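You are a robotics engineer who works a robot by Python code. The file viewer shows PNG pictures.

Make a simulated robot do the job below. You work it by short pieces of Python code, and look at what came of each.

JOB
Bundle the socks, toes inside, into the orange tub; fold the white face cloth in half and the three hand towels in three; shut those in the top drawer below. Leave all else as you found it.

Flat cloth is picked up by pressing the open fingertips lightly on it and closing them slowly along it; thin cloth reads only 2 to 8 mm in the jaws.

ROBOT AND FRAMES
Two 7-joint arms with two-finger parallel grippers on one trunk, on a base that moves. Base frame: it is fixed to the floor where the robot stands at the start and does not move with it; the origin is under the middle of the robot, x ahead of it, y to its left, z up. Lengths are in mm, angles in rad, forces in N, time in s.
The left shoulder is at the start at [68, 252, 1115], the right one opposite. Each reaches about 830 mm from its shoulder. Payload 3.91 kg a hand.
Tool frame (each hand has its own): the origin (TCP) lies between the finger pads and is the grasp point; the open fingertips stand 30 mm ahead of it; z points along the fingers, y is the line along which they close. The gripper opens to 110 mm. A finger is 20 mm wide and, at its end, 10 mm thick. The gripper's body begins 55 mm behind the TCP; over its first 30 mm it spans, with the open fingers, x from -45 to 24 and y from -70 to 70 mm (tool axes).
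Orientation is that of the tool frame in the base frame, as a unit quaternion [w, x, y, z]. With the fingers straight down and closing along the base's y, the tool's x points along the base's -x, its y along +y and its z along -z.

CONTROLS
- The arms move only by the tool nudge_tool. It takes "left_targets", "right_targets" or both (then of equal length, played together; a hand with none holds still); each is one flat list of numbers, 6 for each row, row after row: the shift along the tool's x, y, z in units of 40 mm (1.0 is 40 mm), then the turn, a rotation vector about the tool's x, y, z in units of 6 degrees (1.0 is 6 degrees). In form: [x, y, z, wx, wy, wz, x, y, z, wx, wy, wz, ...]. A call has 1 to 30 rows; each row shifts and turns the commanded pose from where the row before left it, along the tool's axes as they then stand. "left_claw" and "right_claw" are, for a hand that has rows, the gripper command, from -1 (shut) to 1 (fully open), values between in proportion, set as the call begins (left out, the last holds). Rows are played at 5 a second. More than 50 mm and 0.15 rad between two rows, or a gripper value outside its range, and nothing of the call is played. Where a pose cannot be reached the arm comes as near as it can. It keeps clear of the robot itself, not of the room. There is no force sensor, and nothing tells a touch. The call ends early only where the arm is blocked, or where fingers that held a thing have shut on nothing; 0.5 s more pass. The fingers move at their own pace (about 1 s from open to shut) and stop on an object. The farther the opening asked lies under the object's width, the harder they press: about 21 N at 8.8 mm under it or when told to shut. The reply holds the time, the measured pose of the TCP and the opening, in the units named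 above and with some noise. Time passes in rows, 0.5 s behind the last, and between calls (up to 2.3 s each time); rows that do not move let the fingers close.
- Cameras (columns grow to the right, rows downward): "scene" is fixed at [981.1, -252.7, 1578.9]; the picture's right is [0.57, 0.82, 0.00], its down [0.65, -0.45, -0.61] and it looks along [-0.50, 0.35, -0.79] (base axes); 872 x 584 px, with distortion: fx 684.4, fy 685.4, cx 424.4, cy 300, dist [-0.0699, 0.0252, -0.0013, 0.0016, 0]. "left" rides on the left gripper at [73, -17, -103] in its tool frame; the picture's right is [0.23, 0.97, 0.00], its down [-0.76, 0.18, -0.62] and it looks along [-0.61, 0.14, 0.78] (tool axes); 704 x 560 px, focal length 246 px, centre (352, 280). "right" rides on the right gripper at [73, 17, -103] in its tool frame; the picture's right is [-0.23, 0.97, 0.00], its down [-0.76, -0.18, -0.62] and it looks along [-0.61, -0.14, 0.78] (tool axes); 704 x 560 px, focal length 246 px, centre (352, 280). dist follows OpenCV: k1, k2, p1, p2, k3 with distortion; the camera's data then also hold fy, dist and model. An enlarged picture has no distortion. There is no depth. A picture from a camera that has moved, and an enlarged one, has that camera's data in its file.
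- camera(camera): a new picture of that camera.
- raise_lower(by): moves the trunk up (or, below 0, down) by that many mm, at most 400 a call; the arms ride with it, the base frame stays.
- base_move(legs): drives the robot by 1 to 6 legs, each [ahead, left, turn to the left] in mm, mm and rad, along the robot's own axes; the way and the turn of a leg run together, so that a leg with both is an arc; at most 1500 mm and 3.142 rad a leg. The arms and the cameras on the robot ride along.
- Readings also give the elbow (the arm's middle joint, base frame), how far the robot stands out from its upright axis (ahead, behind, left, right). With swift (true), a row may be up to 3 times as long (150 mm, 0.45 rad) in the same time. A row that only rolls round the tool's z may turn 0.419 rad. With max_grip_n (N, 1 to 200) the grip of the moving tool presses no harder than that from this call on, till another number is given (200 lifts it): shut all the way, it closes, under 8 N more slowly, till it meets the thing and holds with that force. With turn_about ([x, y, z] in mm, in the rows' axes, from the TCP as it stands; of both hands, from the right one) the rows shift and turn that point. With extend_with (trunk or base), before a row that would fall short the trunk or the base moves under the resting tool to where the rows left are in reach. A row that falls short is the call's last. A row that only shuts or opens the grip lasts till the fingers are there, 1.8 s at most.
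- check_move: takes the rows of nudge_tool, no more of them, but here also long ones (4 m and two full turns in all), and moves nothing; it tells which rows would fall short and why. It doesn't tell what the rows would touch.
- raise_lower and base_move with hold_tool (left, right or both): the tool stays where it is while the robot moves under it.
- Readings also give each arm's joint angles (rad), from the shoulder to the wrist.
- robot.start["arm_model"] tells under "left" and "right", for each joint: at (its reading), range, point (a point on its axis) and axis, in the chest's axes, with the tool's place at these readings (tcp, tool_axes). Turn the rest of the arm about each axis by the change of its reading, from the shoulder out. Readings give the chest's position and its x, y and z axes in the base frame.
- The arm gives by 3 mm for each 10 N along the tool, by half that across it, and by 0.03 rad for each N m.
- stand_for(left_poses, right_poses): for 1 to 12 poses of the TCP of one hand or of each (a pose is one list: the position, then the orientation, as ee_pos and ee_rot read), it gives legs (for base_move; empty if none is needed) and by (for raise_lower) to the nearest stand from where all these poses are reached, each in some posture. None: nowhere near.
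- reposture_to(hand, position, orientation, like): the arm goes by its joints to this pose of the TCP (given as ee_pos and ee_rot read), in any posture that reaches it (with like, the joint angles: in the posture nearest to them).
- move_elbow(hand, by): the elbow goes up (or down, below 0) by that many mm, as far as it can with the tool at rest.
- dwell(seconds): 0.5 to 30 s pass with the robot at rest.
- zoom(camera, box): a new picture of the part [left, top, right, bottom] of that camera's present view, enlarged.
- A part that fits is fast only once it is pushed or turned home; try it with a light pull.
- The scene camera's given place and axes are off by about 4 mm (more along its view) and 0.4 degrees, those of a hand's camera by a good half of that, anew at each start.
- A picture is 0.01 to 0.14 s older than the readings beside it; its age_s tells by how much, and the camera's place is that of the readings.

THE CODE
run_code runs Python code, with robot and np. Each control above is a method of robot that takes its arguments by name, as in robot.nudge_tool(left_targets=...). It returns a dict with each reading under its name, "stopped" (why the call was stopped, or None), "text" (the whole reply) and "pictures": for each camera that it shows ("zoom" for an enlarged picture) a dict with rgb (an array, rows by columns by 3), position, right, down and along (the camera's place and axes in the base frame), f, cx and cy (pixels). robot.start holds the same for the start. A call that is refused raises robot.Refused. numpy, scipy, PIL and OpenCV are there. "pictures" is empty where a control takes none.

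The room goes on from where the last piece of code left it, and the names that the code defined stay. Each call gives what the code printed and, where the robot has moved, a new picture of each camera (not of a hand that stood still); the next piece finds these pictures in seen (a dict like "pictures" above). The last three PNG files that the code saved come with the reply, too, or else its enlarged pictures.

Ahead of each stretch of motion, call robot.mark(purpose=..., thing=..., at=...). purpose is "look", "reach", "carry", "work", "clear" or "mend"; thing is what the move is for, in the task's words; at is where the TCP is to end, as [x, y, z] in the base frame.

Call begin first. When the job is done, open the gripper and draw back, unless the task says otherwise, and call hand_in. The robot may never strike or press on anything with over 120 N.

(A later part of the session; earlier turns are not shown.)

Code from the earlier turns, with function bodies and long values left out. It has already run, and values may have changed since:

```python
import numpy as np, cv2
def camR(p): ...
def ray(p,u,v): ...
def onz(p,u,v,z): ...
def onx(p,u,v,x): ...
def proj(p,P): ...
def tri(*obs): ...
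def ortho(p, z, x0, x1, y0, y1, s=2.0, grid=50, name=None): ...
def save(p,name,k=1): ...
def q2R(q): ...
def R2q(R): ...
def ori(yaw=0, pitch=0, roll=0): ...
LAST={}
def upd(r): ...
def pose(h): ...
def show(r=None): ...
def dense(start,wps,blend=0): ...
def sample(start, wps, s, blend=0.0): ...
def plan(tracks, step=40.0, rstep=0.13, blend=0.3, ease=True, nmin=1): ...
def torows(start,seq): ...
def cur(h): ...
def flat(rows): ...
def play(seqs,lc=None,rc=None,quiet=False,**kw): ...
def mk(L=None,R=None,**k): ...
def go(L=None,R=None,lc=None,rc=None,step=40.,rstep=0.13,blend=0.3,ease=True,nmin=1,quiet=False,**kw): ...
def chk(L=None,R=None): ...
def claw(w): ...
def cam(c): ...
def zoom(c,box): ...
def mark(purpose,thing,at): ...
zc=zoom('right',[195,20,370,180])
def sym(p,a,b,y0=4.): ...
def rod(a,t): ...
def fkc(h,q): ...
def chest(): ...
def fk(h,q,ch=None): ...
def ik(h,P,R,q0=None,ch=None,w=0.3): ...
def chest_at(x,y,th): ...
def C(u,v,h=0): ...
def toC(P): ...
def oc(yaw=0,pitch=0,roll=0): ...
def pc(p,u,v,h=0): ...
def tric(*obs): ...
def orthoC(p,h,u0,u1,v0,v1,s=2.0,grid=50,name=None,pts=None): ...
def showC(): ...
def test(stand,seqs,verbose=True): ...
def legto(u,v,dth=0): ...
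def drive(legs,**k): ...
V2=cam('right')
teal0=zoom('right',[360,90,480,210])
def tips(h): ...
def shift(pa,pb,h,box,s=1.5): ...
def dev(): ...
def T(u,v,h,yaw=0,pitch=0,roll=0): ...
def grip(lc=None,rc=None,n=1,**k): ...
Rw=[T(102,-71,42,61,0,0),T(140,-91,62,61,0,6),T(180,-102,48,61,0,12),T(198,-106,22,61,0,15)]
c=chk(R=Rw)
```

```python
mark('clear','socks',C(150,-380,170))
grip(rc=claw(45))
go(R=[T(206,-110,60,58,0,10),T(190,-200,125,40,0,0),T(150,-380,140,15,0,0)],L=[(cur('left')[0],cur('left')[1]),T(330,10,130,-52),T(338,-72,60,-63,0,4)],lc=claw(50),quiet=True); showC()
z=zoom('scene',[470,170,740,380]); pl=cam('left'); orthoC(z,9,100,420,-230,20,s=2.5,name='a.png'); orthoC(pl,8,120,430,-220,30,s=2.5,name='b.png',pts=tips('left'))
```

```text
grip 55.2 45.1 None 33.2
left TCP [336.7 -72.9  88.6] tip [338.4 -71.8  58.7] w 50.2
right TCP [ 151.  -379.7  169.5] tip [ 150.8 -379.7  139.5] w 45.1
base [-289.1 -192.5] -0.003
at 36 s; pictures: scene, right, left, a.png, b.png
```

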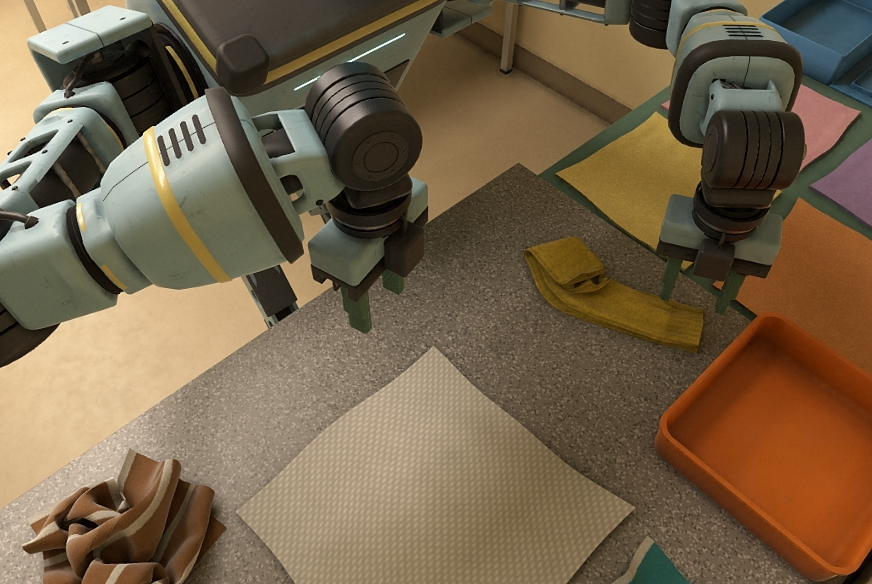

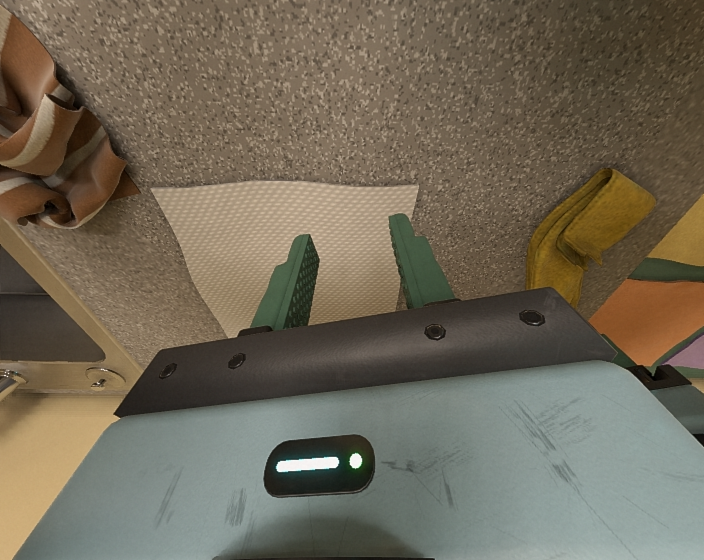

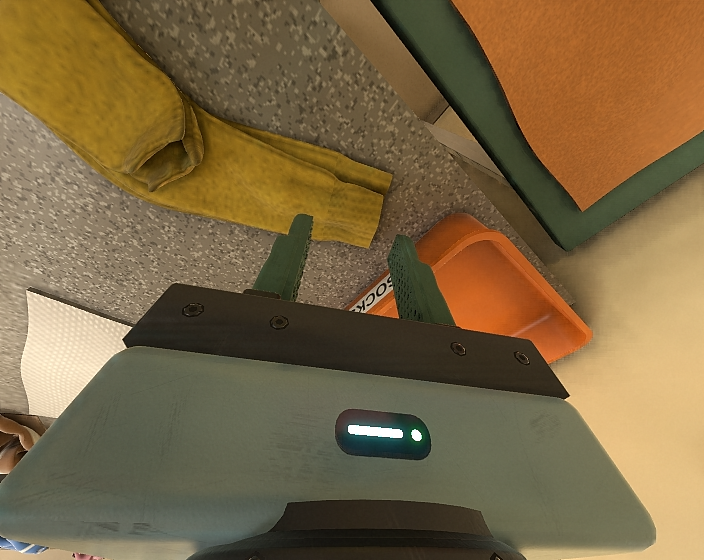

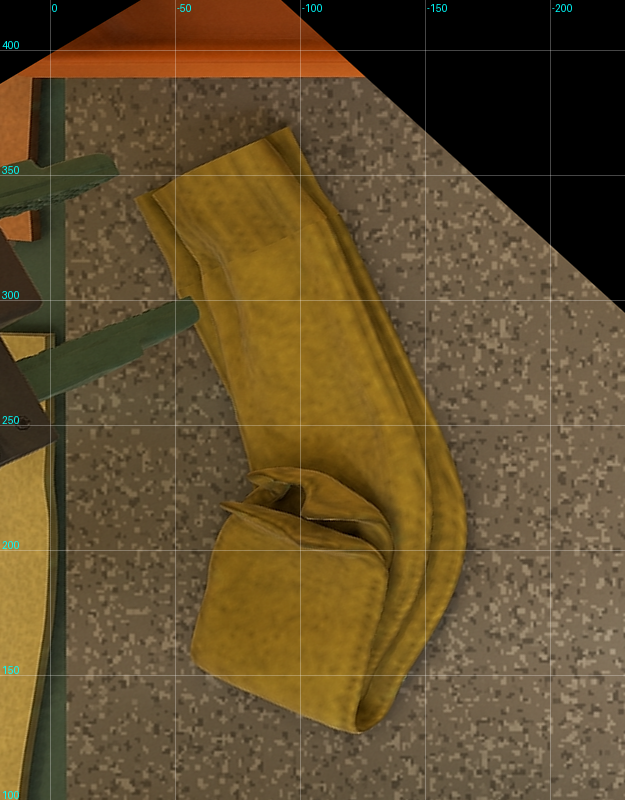

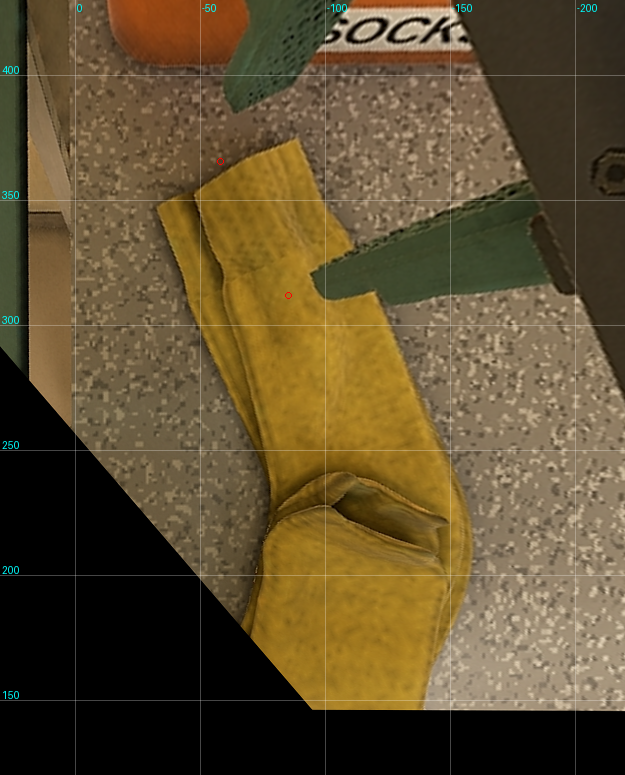

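```python
zoom('scene',[510,220,640,310])
mark('reach','socks',C(342,-73,36))
go(L=[T(342,-73,14,-63,0,-4)],step=25,quiet=True)
go(L=[T(342,-73,5.5,-63,0,-4)],step=6,quiet=True); print(dev()); showC()
zoom('left',[250,150,470,325])
```

```text
{'left': array([ 0.3, -0.4,  1.6]), 'right': array([ 0.4,  0.2, -0.2])}
left TCP [344.2 -72.5  37. ] tip [342.3 -73.4   7.1] w 50.2
right TCP [ 150.4 -379.8  169.8] tip [ 150.4 -379.9  139.8] w 45.1
base [-289.1 -192.5] -0.003
at 38 s; pictures: scene, left, 079_zoom.png, 082_zoom.png
```

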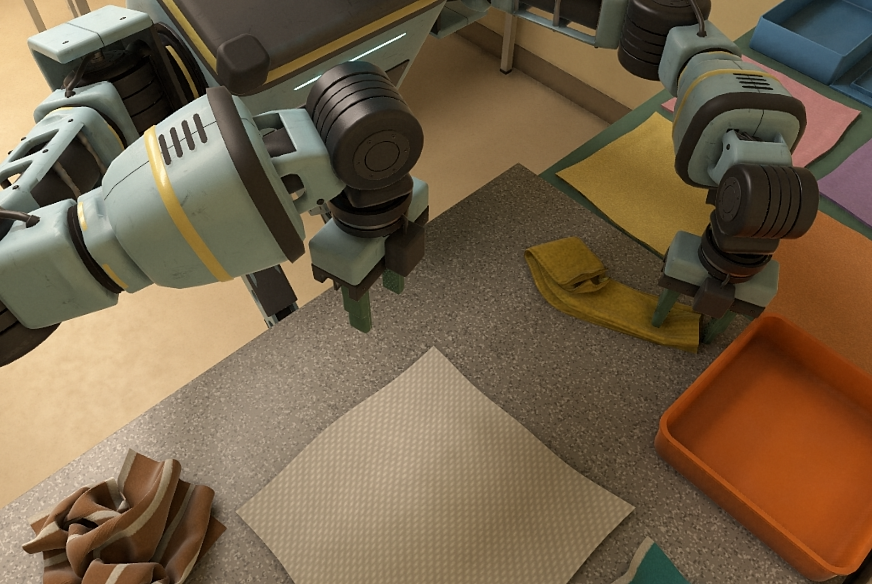

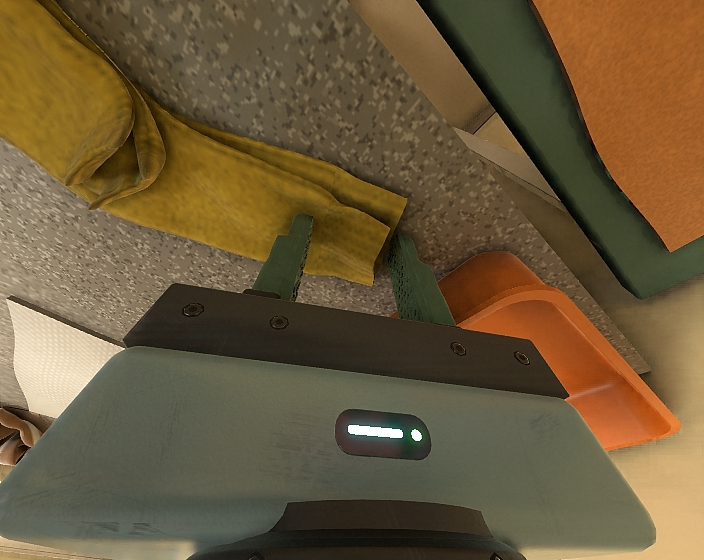

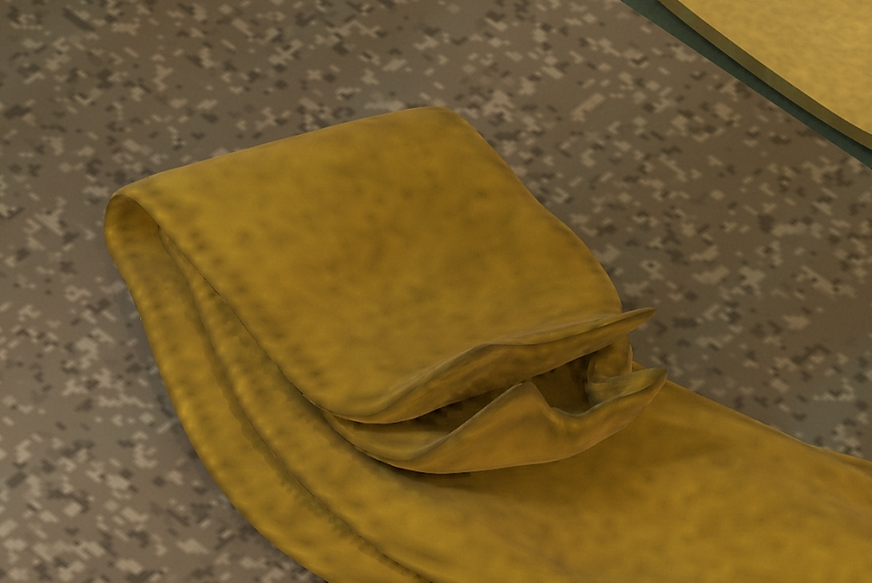

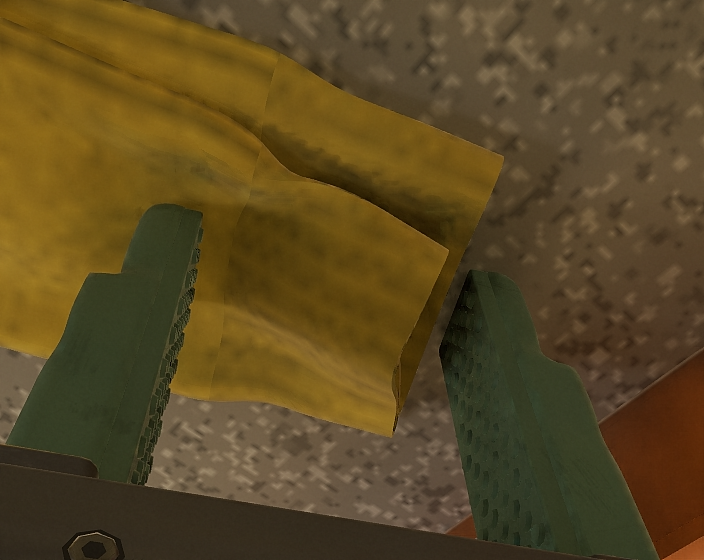

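```python
mark('work','socks',C(326,-81,37))
go(L=[T(327,-81,6,-63,0,-4)],lc=-1,nmin=11,max_grip_n=7.5,ease=False,quiet=True); print(dev(),LAST['left_gripper_width'])
grip(lc=-1,max_grip_n=20); showC()
zoom('left',[250,150,470,325]); z=zoom('scene',[470,170,740,380])
```

```text
{'left': array([0.5, 0.6, 1.7]), 'right': array([ 0.2,  0. , -0.3])} 16.3
grip 5.9 45.1 None 40.7
left TCP [329.5 -79.5  37.9] tip [327.6 -80.6   8. ] w 5.9
right TCP [ 150.2 -379.9  169.7] tip [ 150.2 -380.   139.7] w 45.1
base [-289.1 -192.5] -0.003
at 41 s; pictures: scene, left, 086_zoom.png, 087_zoom.png
```

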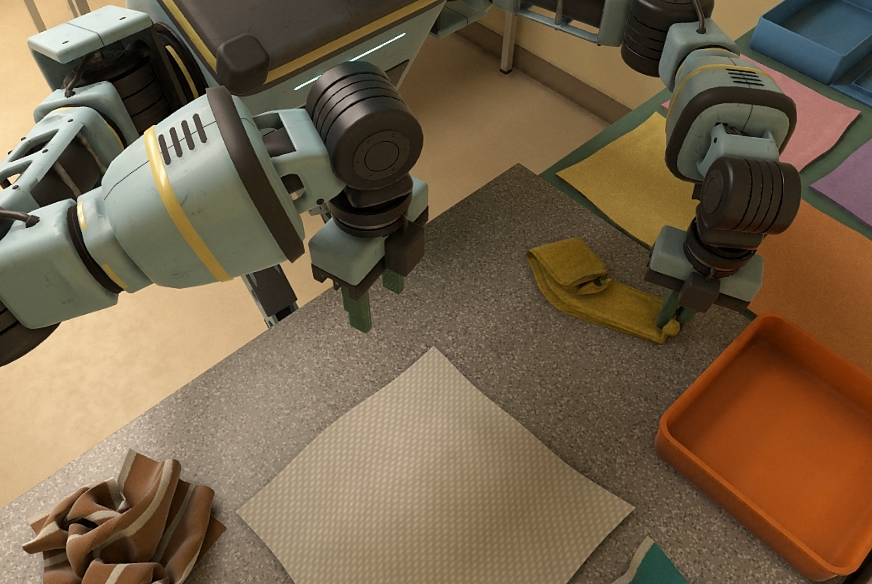

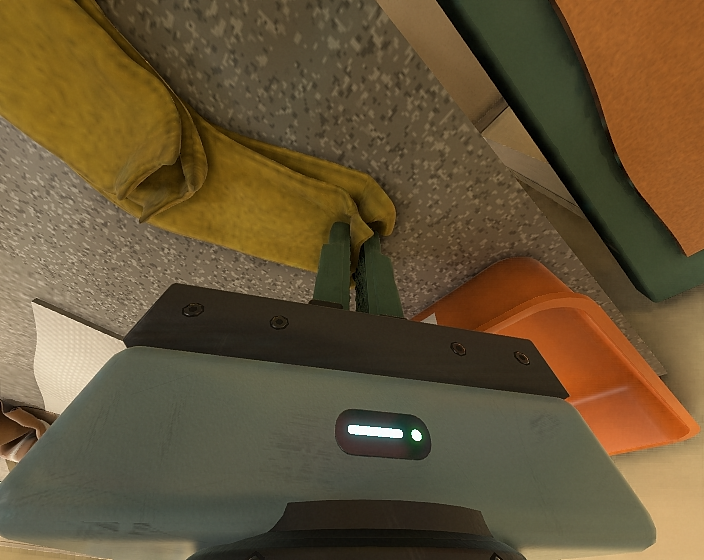

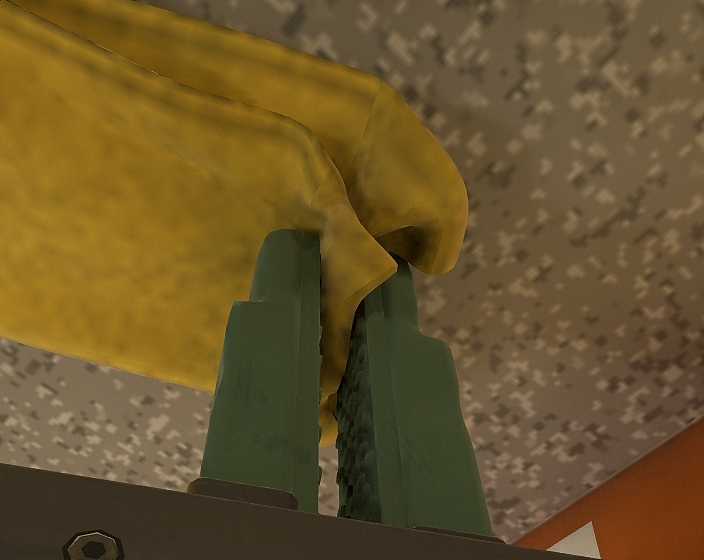

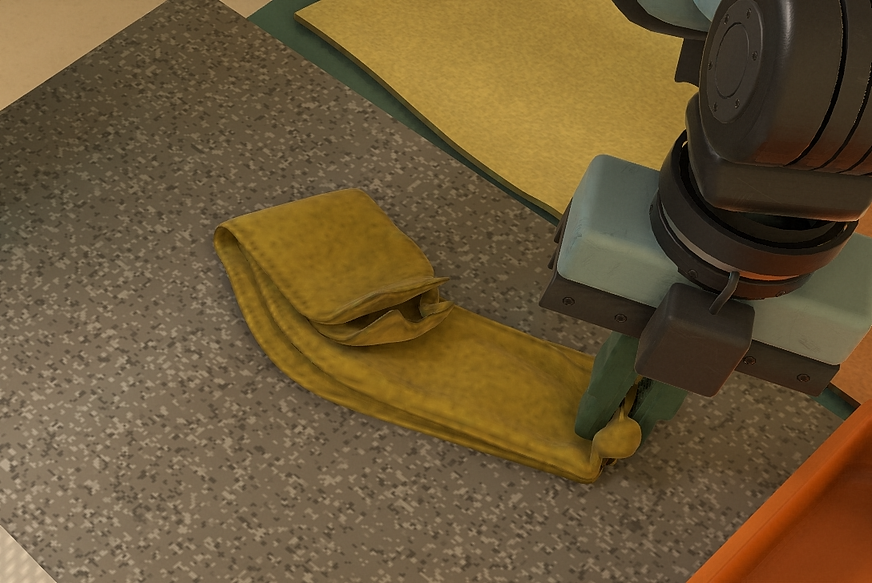

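```python
Lw=[T(312,-88,48,-66,0,2),T(262,-106,84,-76,0,15),T(205,-108,68,-88,0,32),T(176,-103,38,-95,0,42)]
c=chk(L=Lw)
if 'every row' in c['text']:
    mark('work','socks',Lw[-1][0])
    go(L=Lw,step=16,rstep=0.09,blend=0.5,quiet=True); show(); showC(); print(dev())
    zoom('scene',[470,170,740,380])
```

```text
every row is in reach
left [596.  215.9 968.6] z [ 0.67  0.03 -0.74] y [0.74 0.03 0.67] w 5.5 q [2.257, 0.557, -1.773, 2.389, 0.885, -1.532, 0.236] elb [472.1, 514.0, 1165.2]
right [ 627.8  -61.5 1078.6] z [-0. -0. -1.] y [-0.39  0.92  0.  ] w 45.1 q [2.374, 0.766, -1.466, 1.958, -1.239, 1.777, -2.162] elb [542.1, -348.9, 1197.0]
t 44.4 stopped None base [166.8, 64.7, 0.133] chest [217.1, 72.4, 1125.3] trunk [-380.0, 134.0]
left TCP [ 156.6 -100.7   59.6] tip [ 176.6 -102.5   37.3] w 5.5
right TCP [ 150.6 -379.9  169.6] tip [ 150.5 -379.9  139.6] w 45.1
base [-289.1 -192.5] -0.003
{'left': array([ 0.6,  0.6, -0.7]), 'right': array([ 0.6,  0.1, -0.4])}
at 44 s; pictures: scene, left, 091_zoom.png
```

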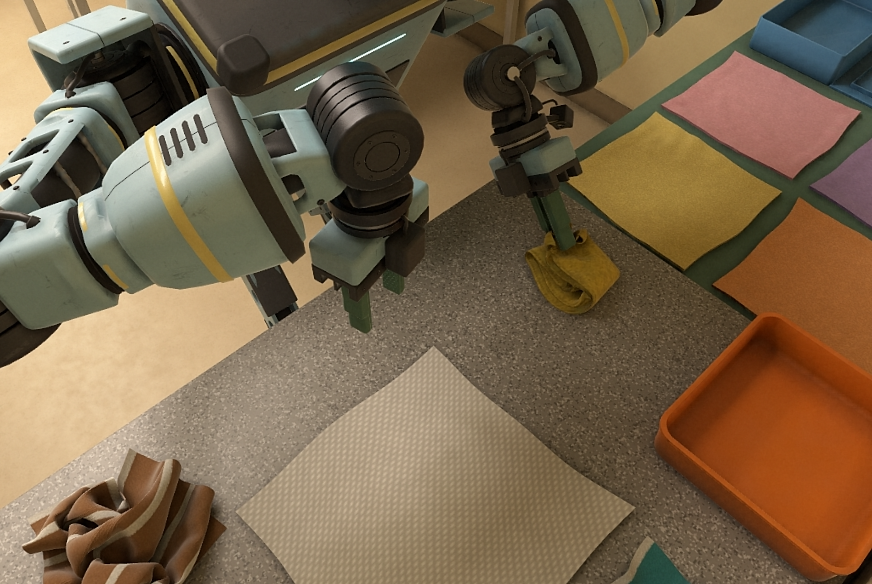

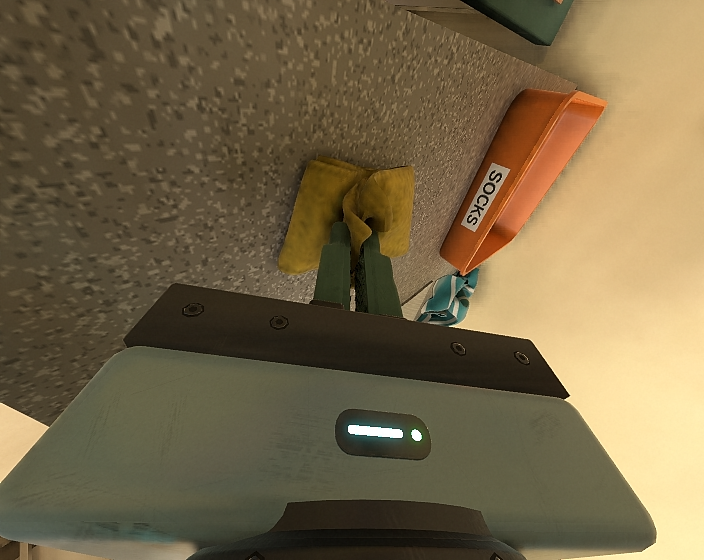

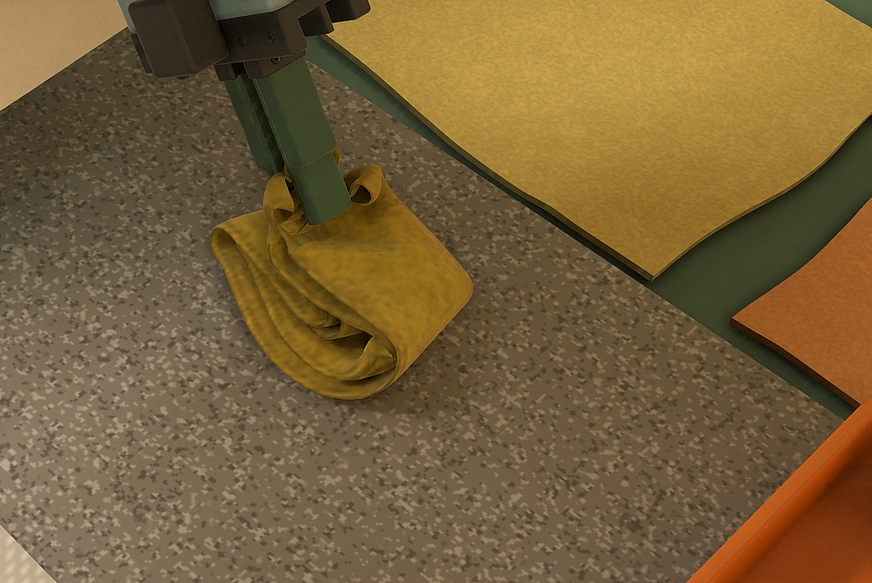

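```python
go(L=[T(170,-102,32,-95,0,42)],step=8,quiet=True)
mark('clear','socks',C(160,-100,120))
grip(lc=claw(30))
go(L=[T(142,-100,48,-95,0,42),T(140,-100,100,-70,0,25)],step=25,quiet=True)
z=zoom('scene',[490,200,670,340]); showC()
orthoC(z,20,80,300,-210,-10,s=3,name='a.png'); save(z,'b.png')
```

```text
grip 30.4 45.1 None 45.9
left TCP [ 128.7 -104.2  126.5] tip [140.6 -99.9  99.3] w 30.6
right TCP [ 150.5 -379.9  169.5] tip [ 150.5 -380.   139.5] w 45.1
base [-289.1 -192.5] -0.003
at 48 s; pictures: scene, left, a.png, b.png
```

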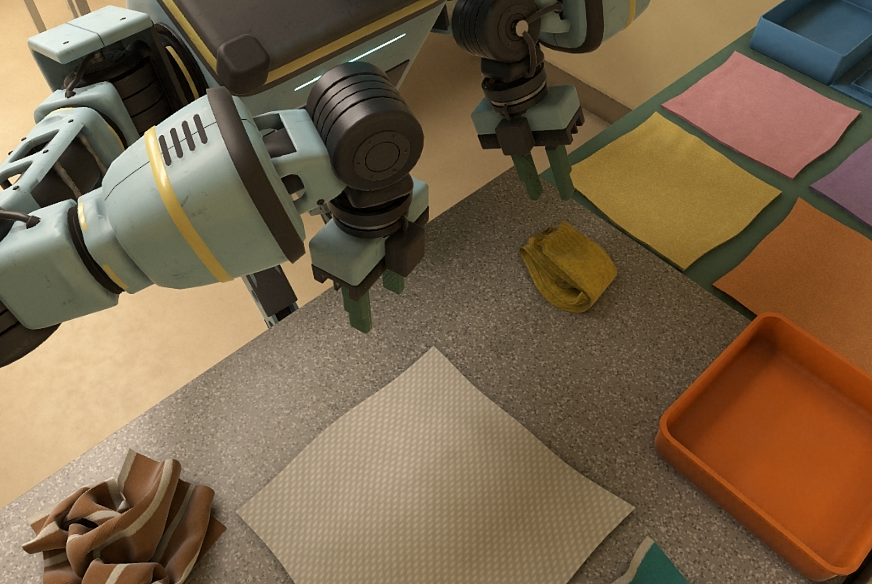

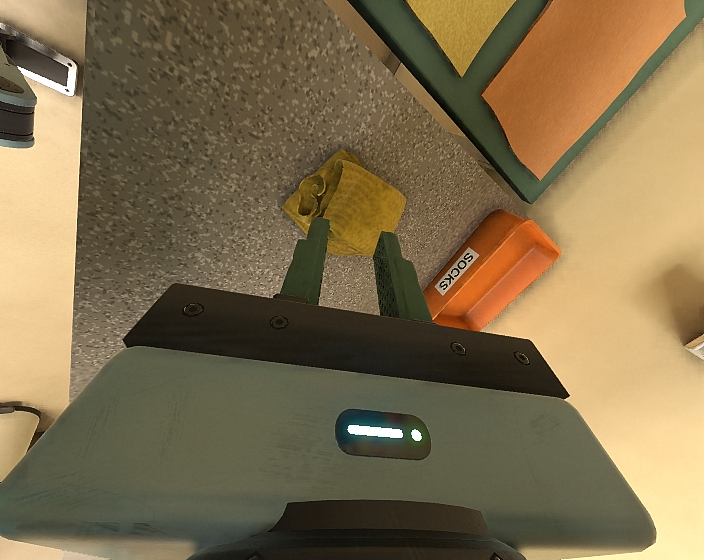

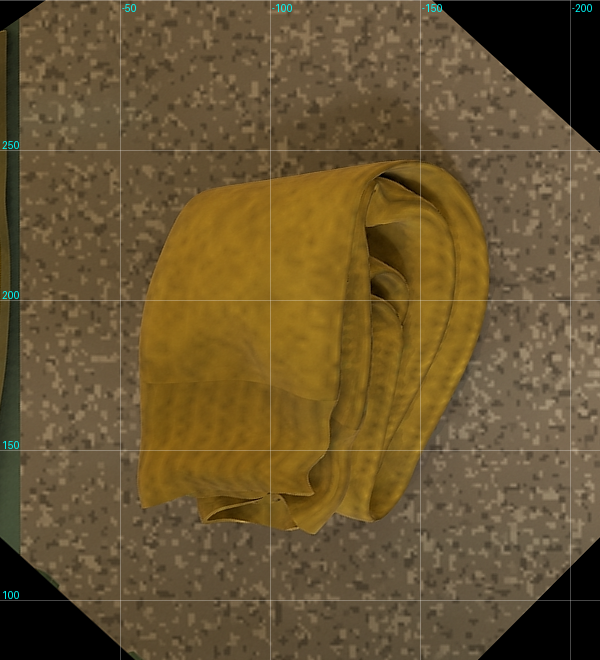

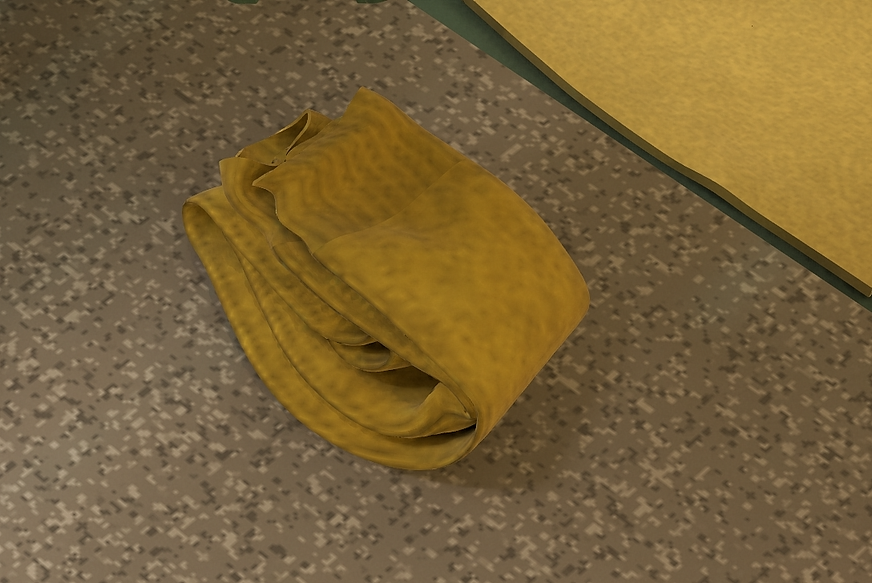

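```python
pl=cam('left'); zt=zoom('left',[410,190,590,340]); zt2=zoom('scene',[640,300,872,584]); zbr=zoom('right',[0,0,280,260])
```

```text
at 48 s; pictures: 099_zoom.png, 100_zoom.png, 101_zoom.png
```

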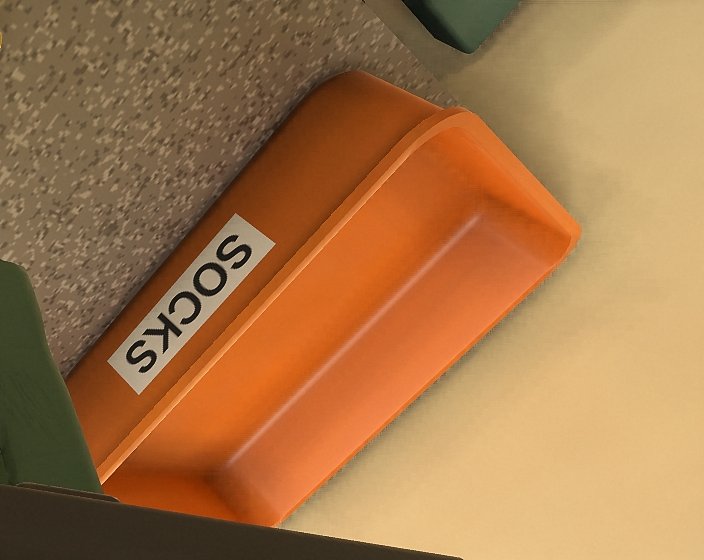

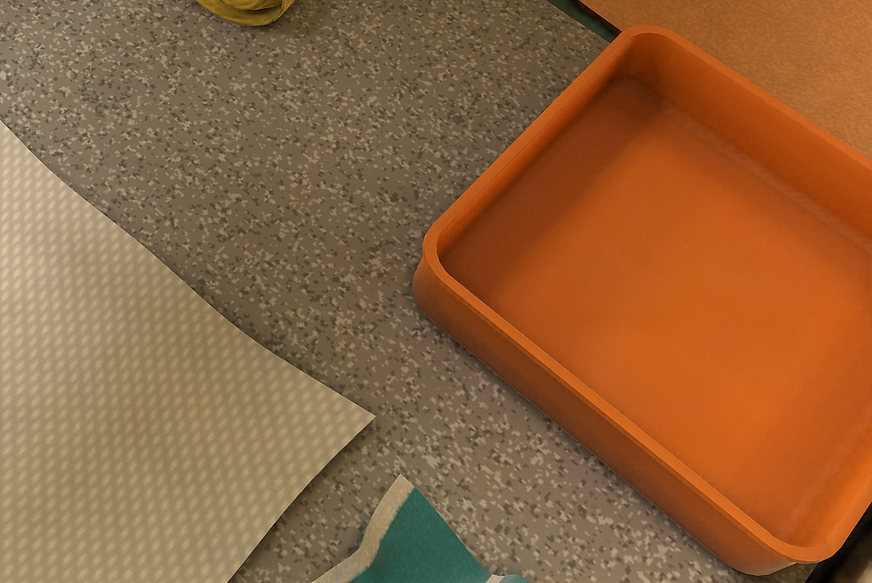

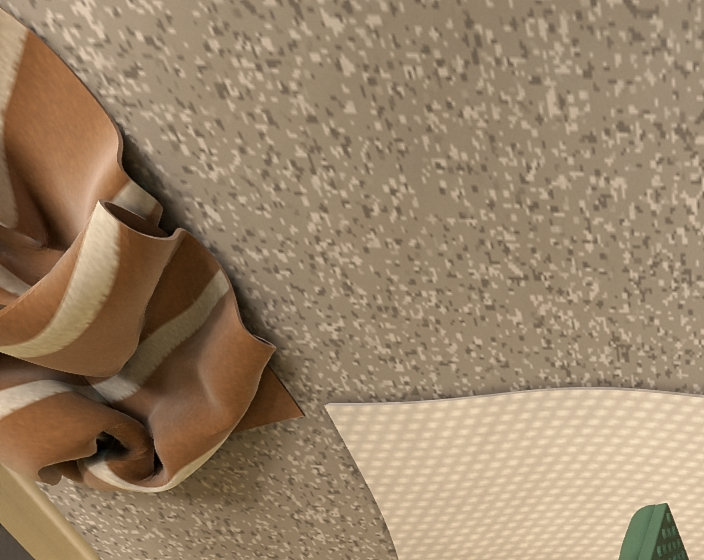

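```python
for h in (50,60,70): print(h,'front rim',pc(zt,250,312,h).round(0),pc(zt2,530,125,h).round(0),'back',pc(zt,430,385,h).round(0),pc(zt2,855,530,h).round(0),'right',pc(zt2,600,393,h).round(0))
print(pc(zc,319,50,10),pc(zc,342,55,10),pc(zc,450,155,10),pc(zc,460,160,10))
pts=[(319,50),(316,170),(345,220),(378,272),(360,262),(335,212),(300,172),(245,147),(190,167),(105,228)]
P=np.array([pc(zc,*a,h) for a,h in zip(pts,[10,10,25,35,25,30,35,35,25,5])]); print(np.linalg.norm(np.diff(P,axis=0),axis=1).sum())
pr=cam('right'); orthoC(pr,3,100,480,-650,-250,s=2,name='a.png'); orthoC(V2,10,400,700,-520,-220,s=2.5,name='b.png'); save(teal0,'c.png')
```

```text
50 front rim [ 398. -106.   50.] [ 395. -124.   50.] back [ 614. -107.   50.] [ 611. -200.   50.] right [ 501. -228.   50.]
60 front rim [ 376. -103.   60.] [ 396. -132.   60.] back [ 579. -104.   60.] [ 609. -207.   60.] right [ 500. -234.   60.]
70 front rim [ 354. -100.   70.] [ 397. -140.   70.] back [ 544. -101.   70.] [ 606. -214.   70.] right [ 500. -241.   70.]
[  36.26023688 -640.42275466   10.        ] [  41.61635277 -634.48542611   10.        ] [  86.7679049  -620.52621633   10.        ] [  90.25720885 -618.20056501   10.        ]
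241.0568382880171
at 48 s; pictures: a.png, b.png, c.png
```

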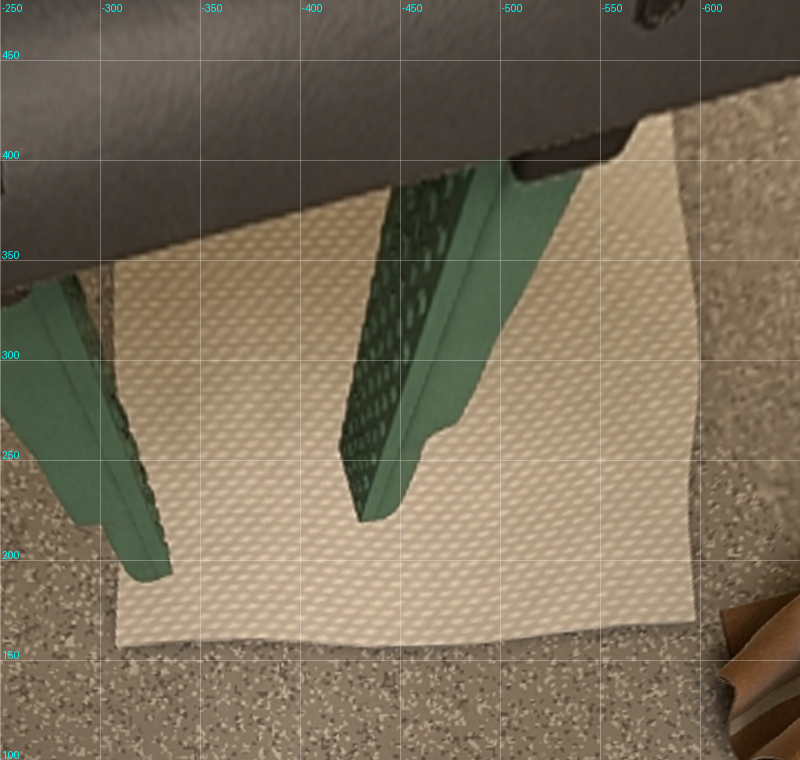

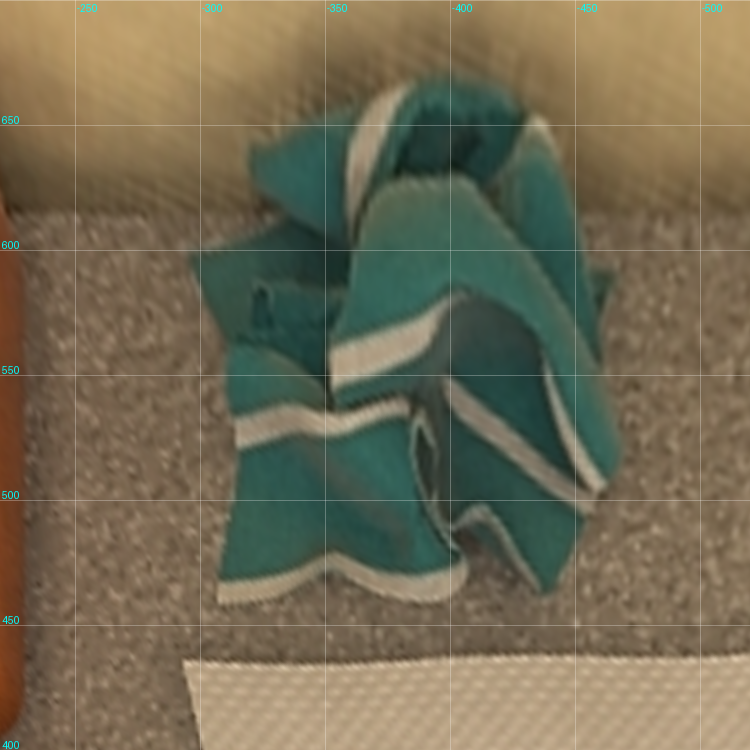

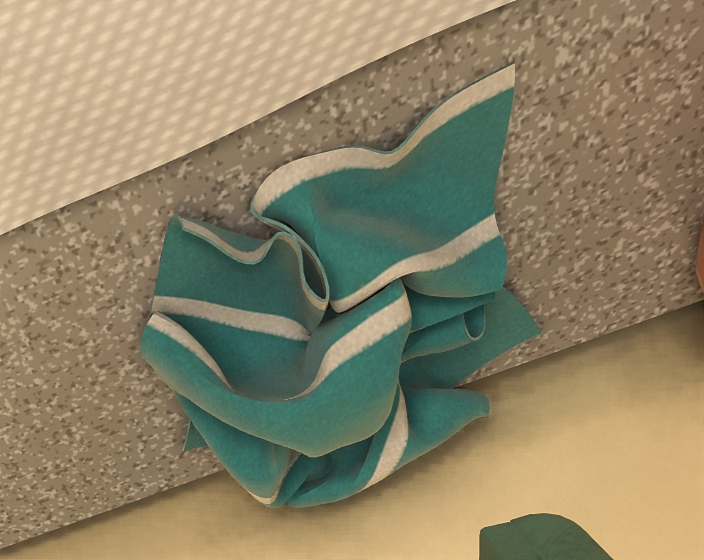

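```python
mark('reach','socks',T(186,-110,5,-8,20)[0])
go(L=[T(172,-110,80,-14,20),T(186,-110,30,-8,20),T(186,-110,8.5,-8,20)],lc=1,step=25,quiet=True); print(dev())
z=zoom('scene',[490,200,670,340]); zoom('left',[200,110,520,365])
```

```text
{'left': array([ 0.7, -0.2, -1.1]), 'right': array([ 0.6,  0.1, -0.4])}
at 51 s; pictures: scene, left, 104_zoom.png, 105_zoom.png
```

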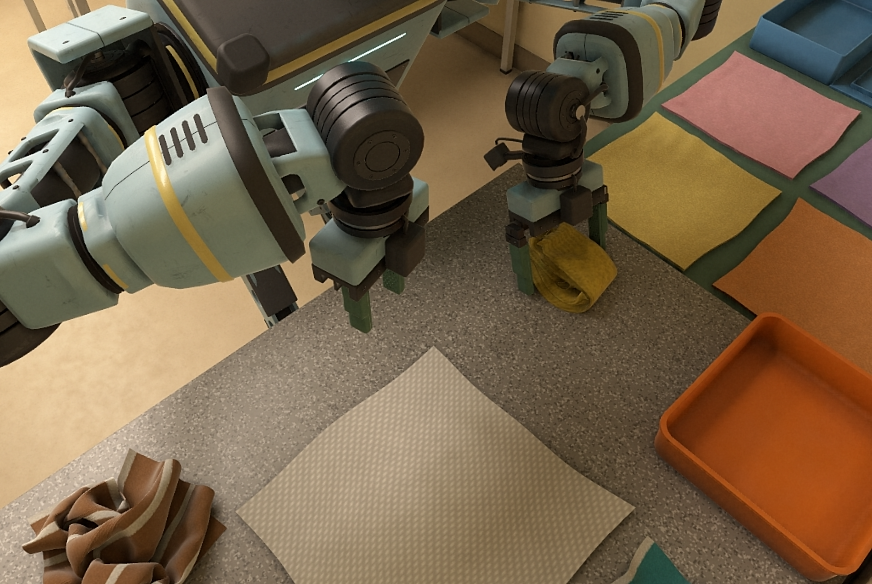

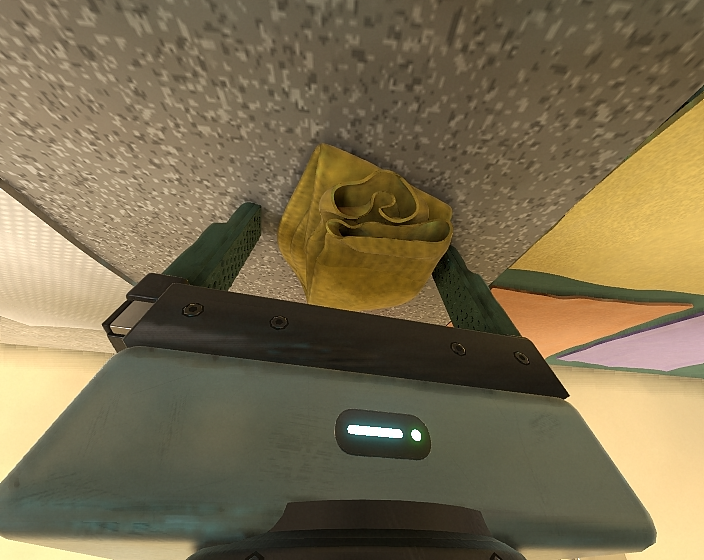

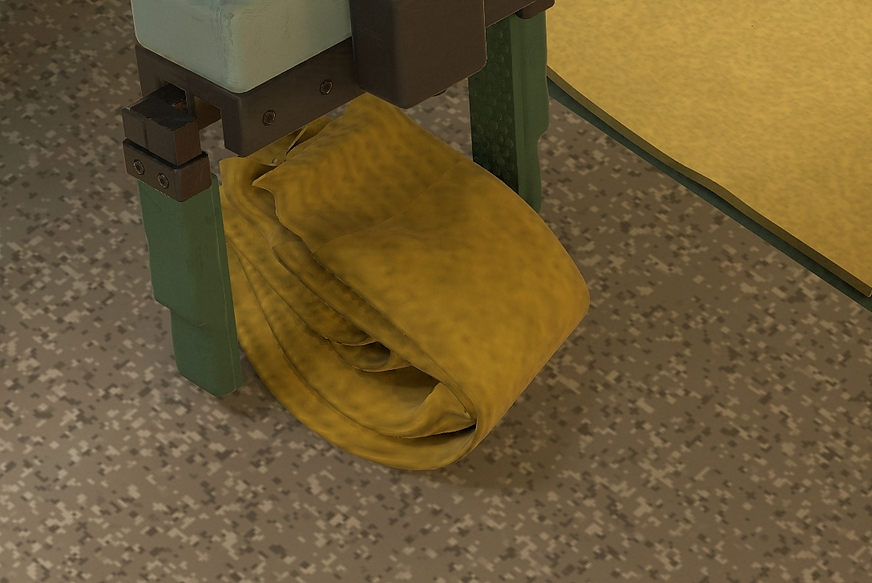

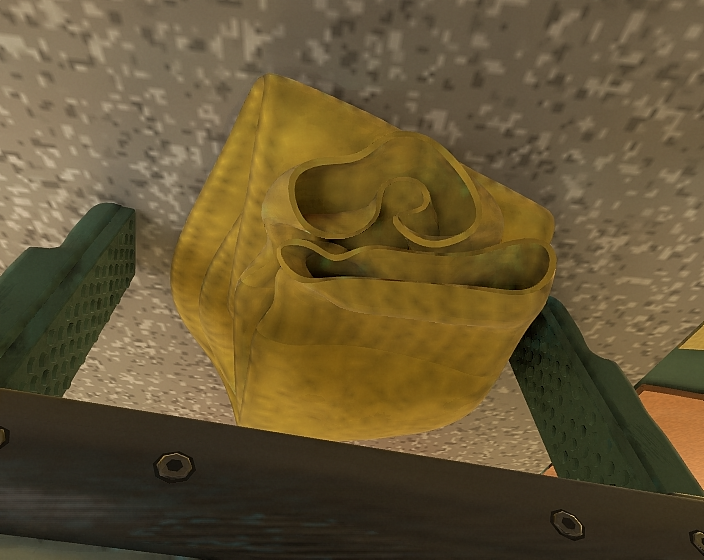

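```python
go(L=[T(187,-110,7,-8,20)],lc=claw(38),nmin=4,ease=False,quiet=True); print(dev(),LAST['left_gripper_width'])
z=zoom('scene',[490,200,670,340]); zoom('left',[200,110,520,365])
```

```text
{'left': array([ 0.2,  0.2, -0.4]), 'right': array([ 0.6,  0.1, -0.4])} 38.3
at 53 s; pictures: scene, left, 108_zoom.png, 109_zoom.png
```

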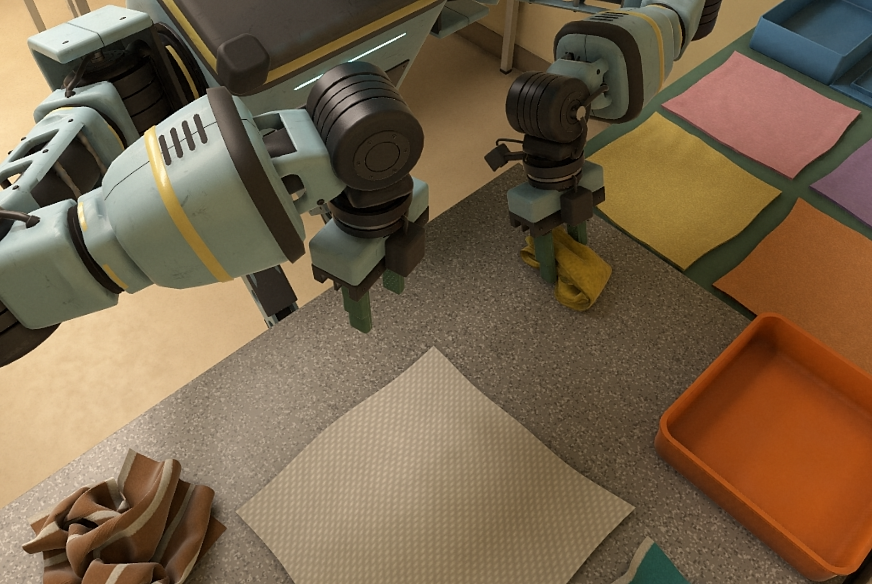

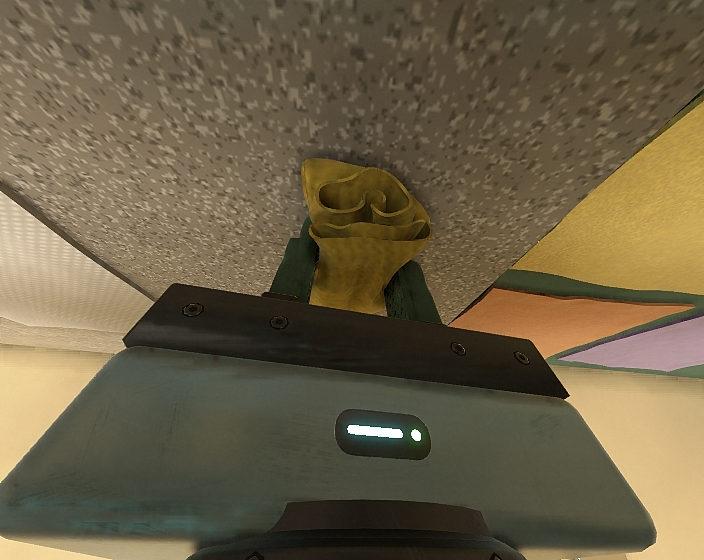

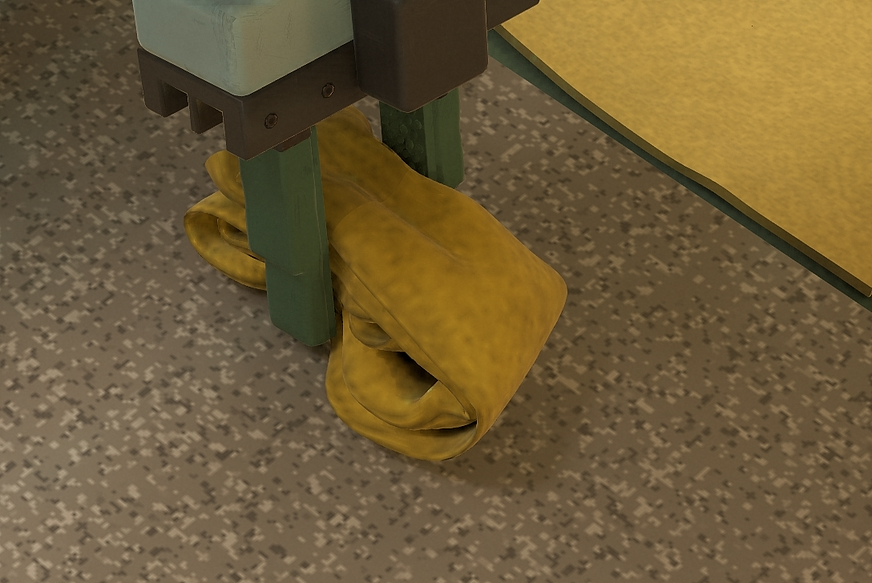

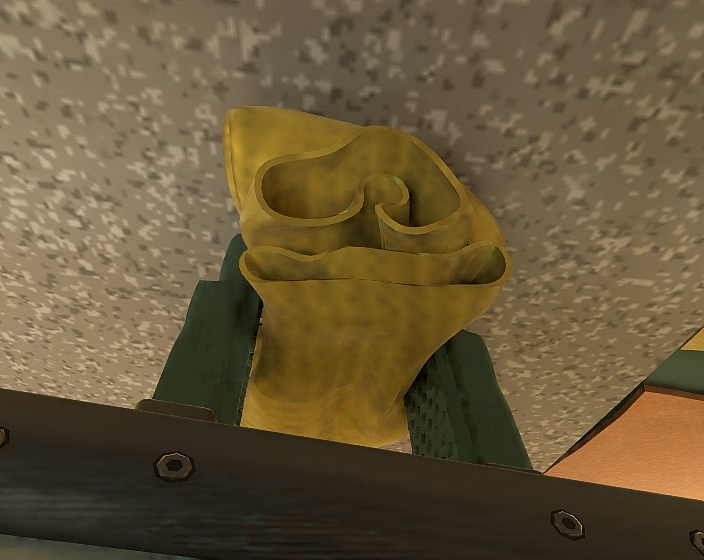

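```python
grip(lc=claw(27))
mark('carry','socks',T(505,-120,14,-5,20)[0])
go(L=[T(190,-108,50,-8,20),T(225,-70,85,-8,20)],step=18,quiet=True); showC()
z=zoom('scene',[490,130,730,320])
```

```text
grip 26.8 45.1 None 53.6
left TCP [215.4 -67.3 113. ] tip [225.5 -68.8  84.8] w 26.4
right TCP [ 150.5 -379.9  169.9] tip [ 150.4 -379.9  139.9] w 45.1
base [-289.1 -192.5] -0.003
at 56 s; pictures: scene, left, 113_zoom.png
```

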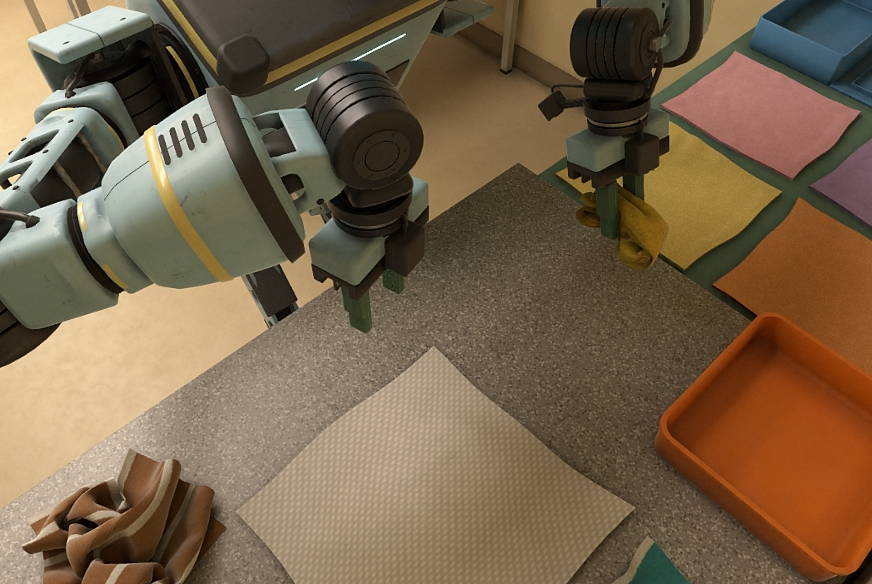

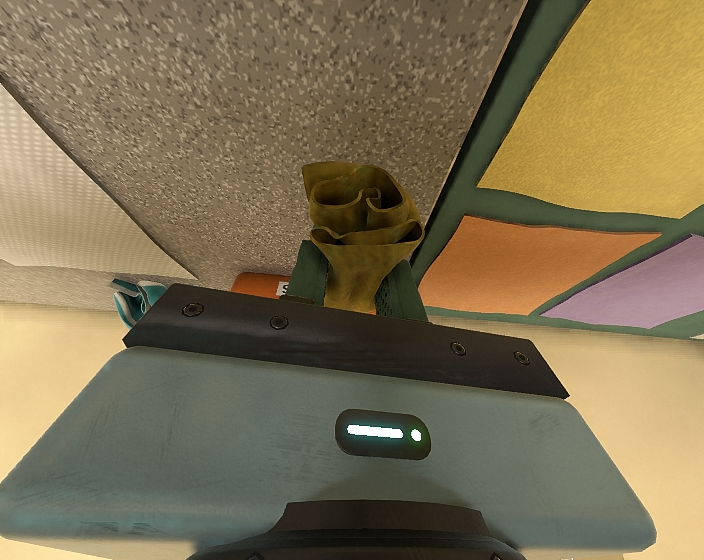

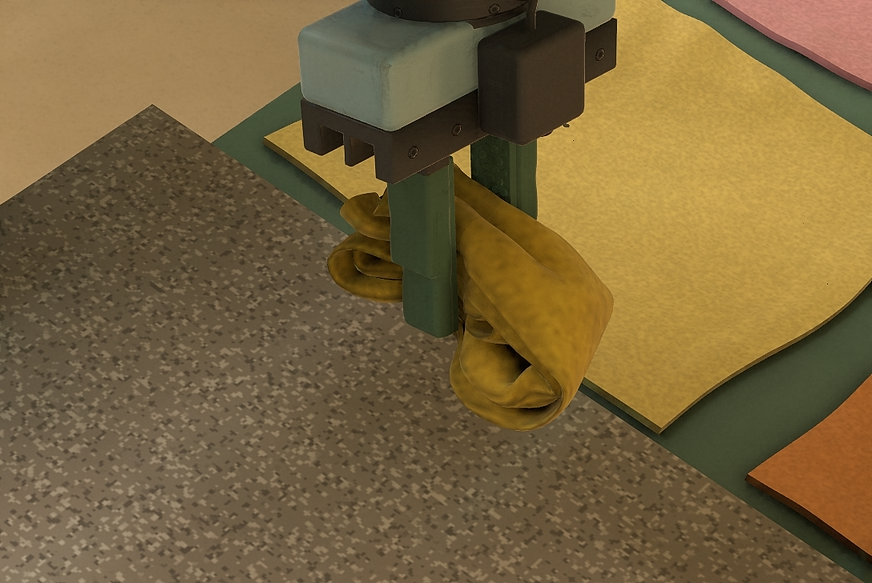

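```python
Lw=[T(400,-95,115,-9,27),T(497,-112,100,-10,31),T(499,-114,19,-10,31)]
c=chk(L=Lw)
if 'every row' in c['text']:
    go(L=Lw,step=25,blend=0.35,quiet=True); show(); showC(); print(dev())
    zoom('scene',[640,300,872,584])
```

```text
every row is in reach
left [922.5 250.3 952.3] z [ 0.51 -0.02 -0.86] y [0.04 1.   0.  ] w 26.4 q [2.049, 0.04, -1.501, 0.604, 1.283, -1.1, 0.438] elb [533.0, 353.0, 1111.1]
right [ 627.8  -61.4 1078.7] z [-0. -0. -1.] y [-0.39  0.92 -0.  ] w 45.1 q [2.375, 0.766, -1.464, 1.958, -1.239, 1.777, -2.162] elb [542.1, -348.9, 1197.0]
t 58.9 stopped None base [166.8, 64.7, 0.133] chest [217.1, 72.4, 1125.3] trunk [-380.0, 134.0]
left TCP [ 484.8 -110.8   43.3] tip [ 499.9 -113.4   17.5] w 26.4
right TCP [ 150.6 -379.8  169.7] tip [ 150.6 -379.8  139.7] w 45.1
base [-289.1 -192.5] -0.003
{'left': array([ 1. ,  0.6, -1.4]), 'right': array([ 0.6,  0.2, -0.3])}
at 59 s; pictures: scene, left, 117_zoom.png
```

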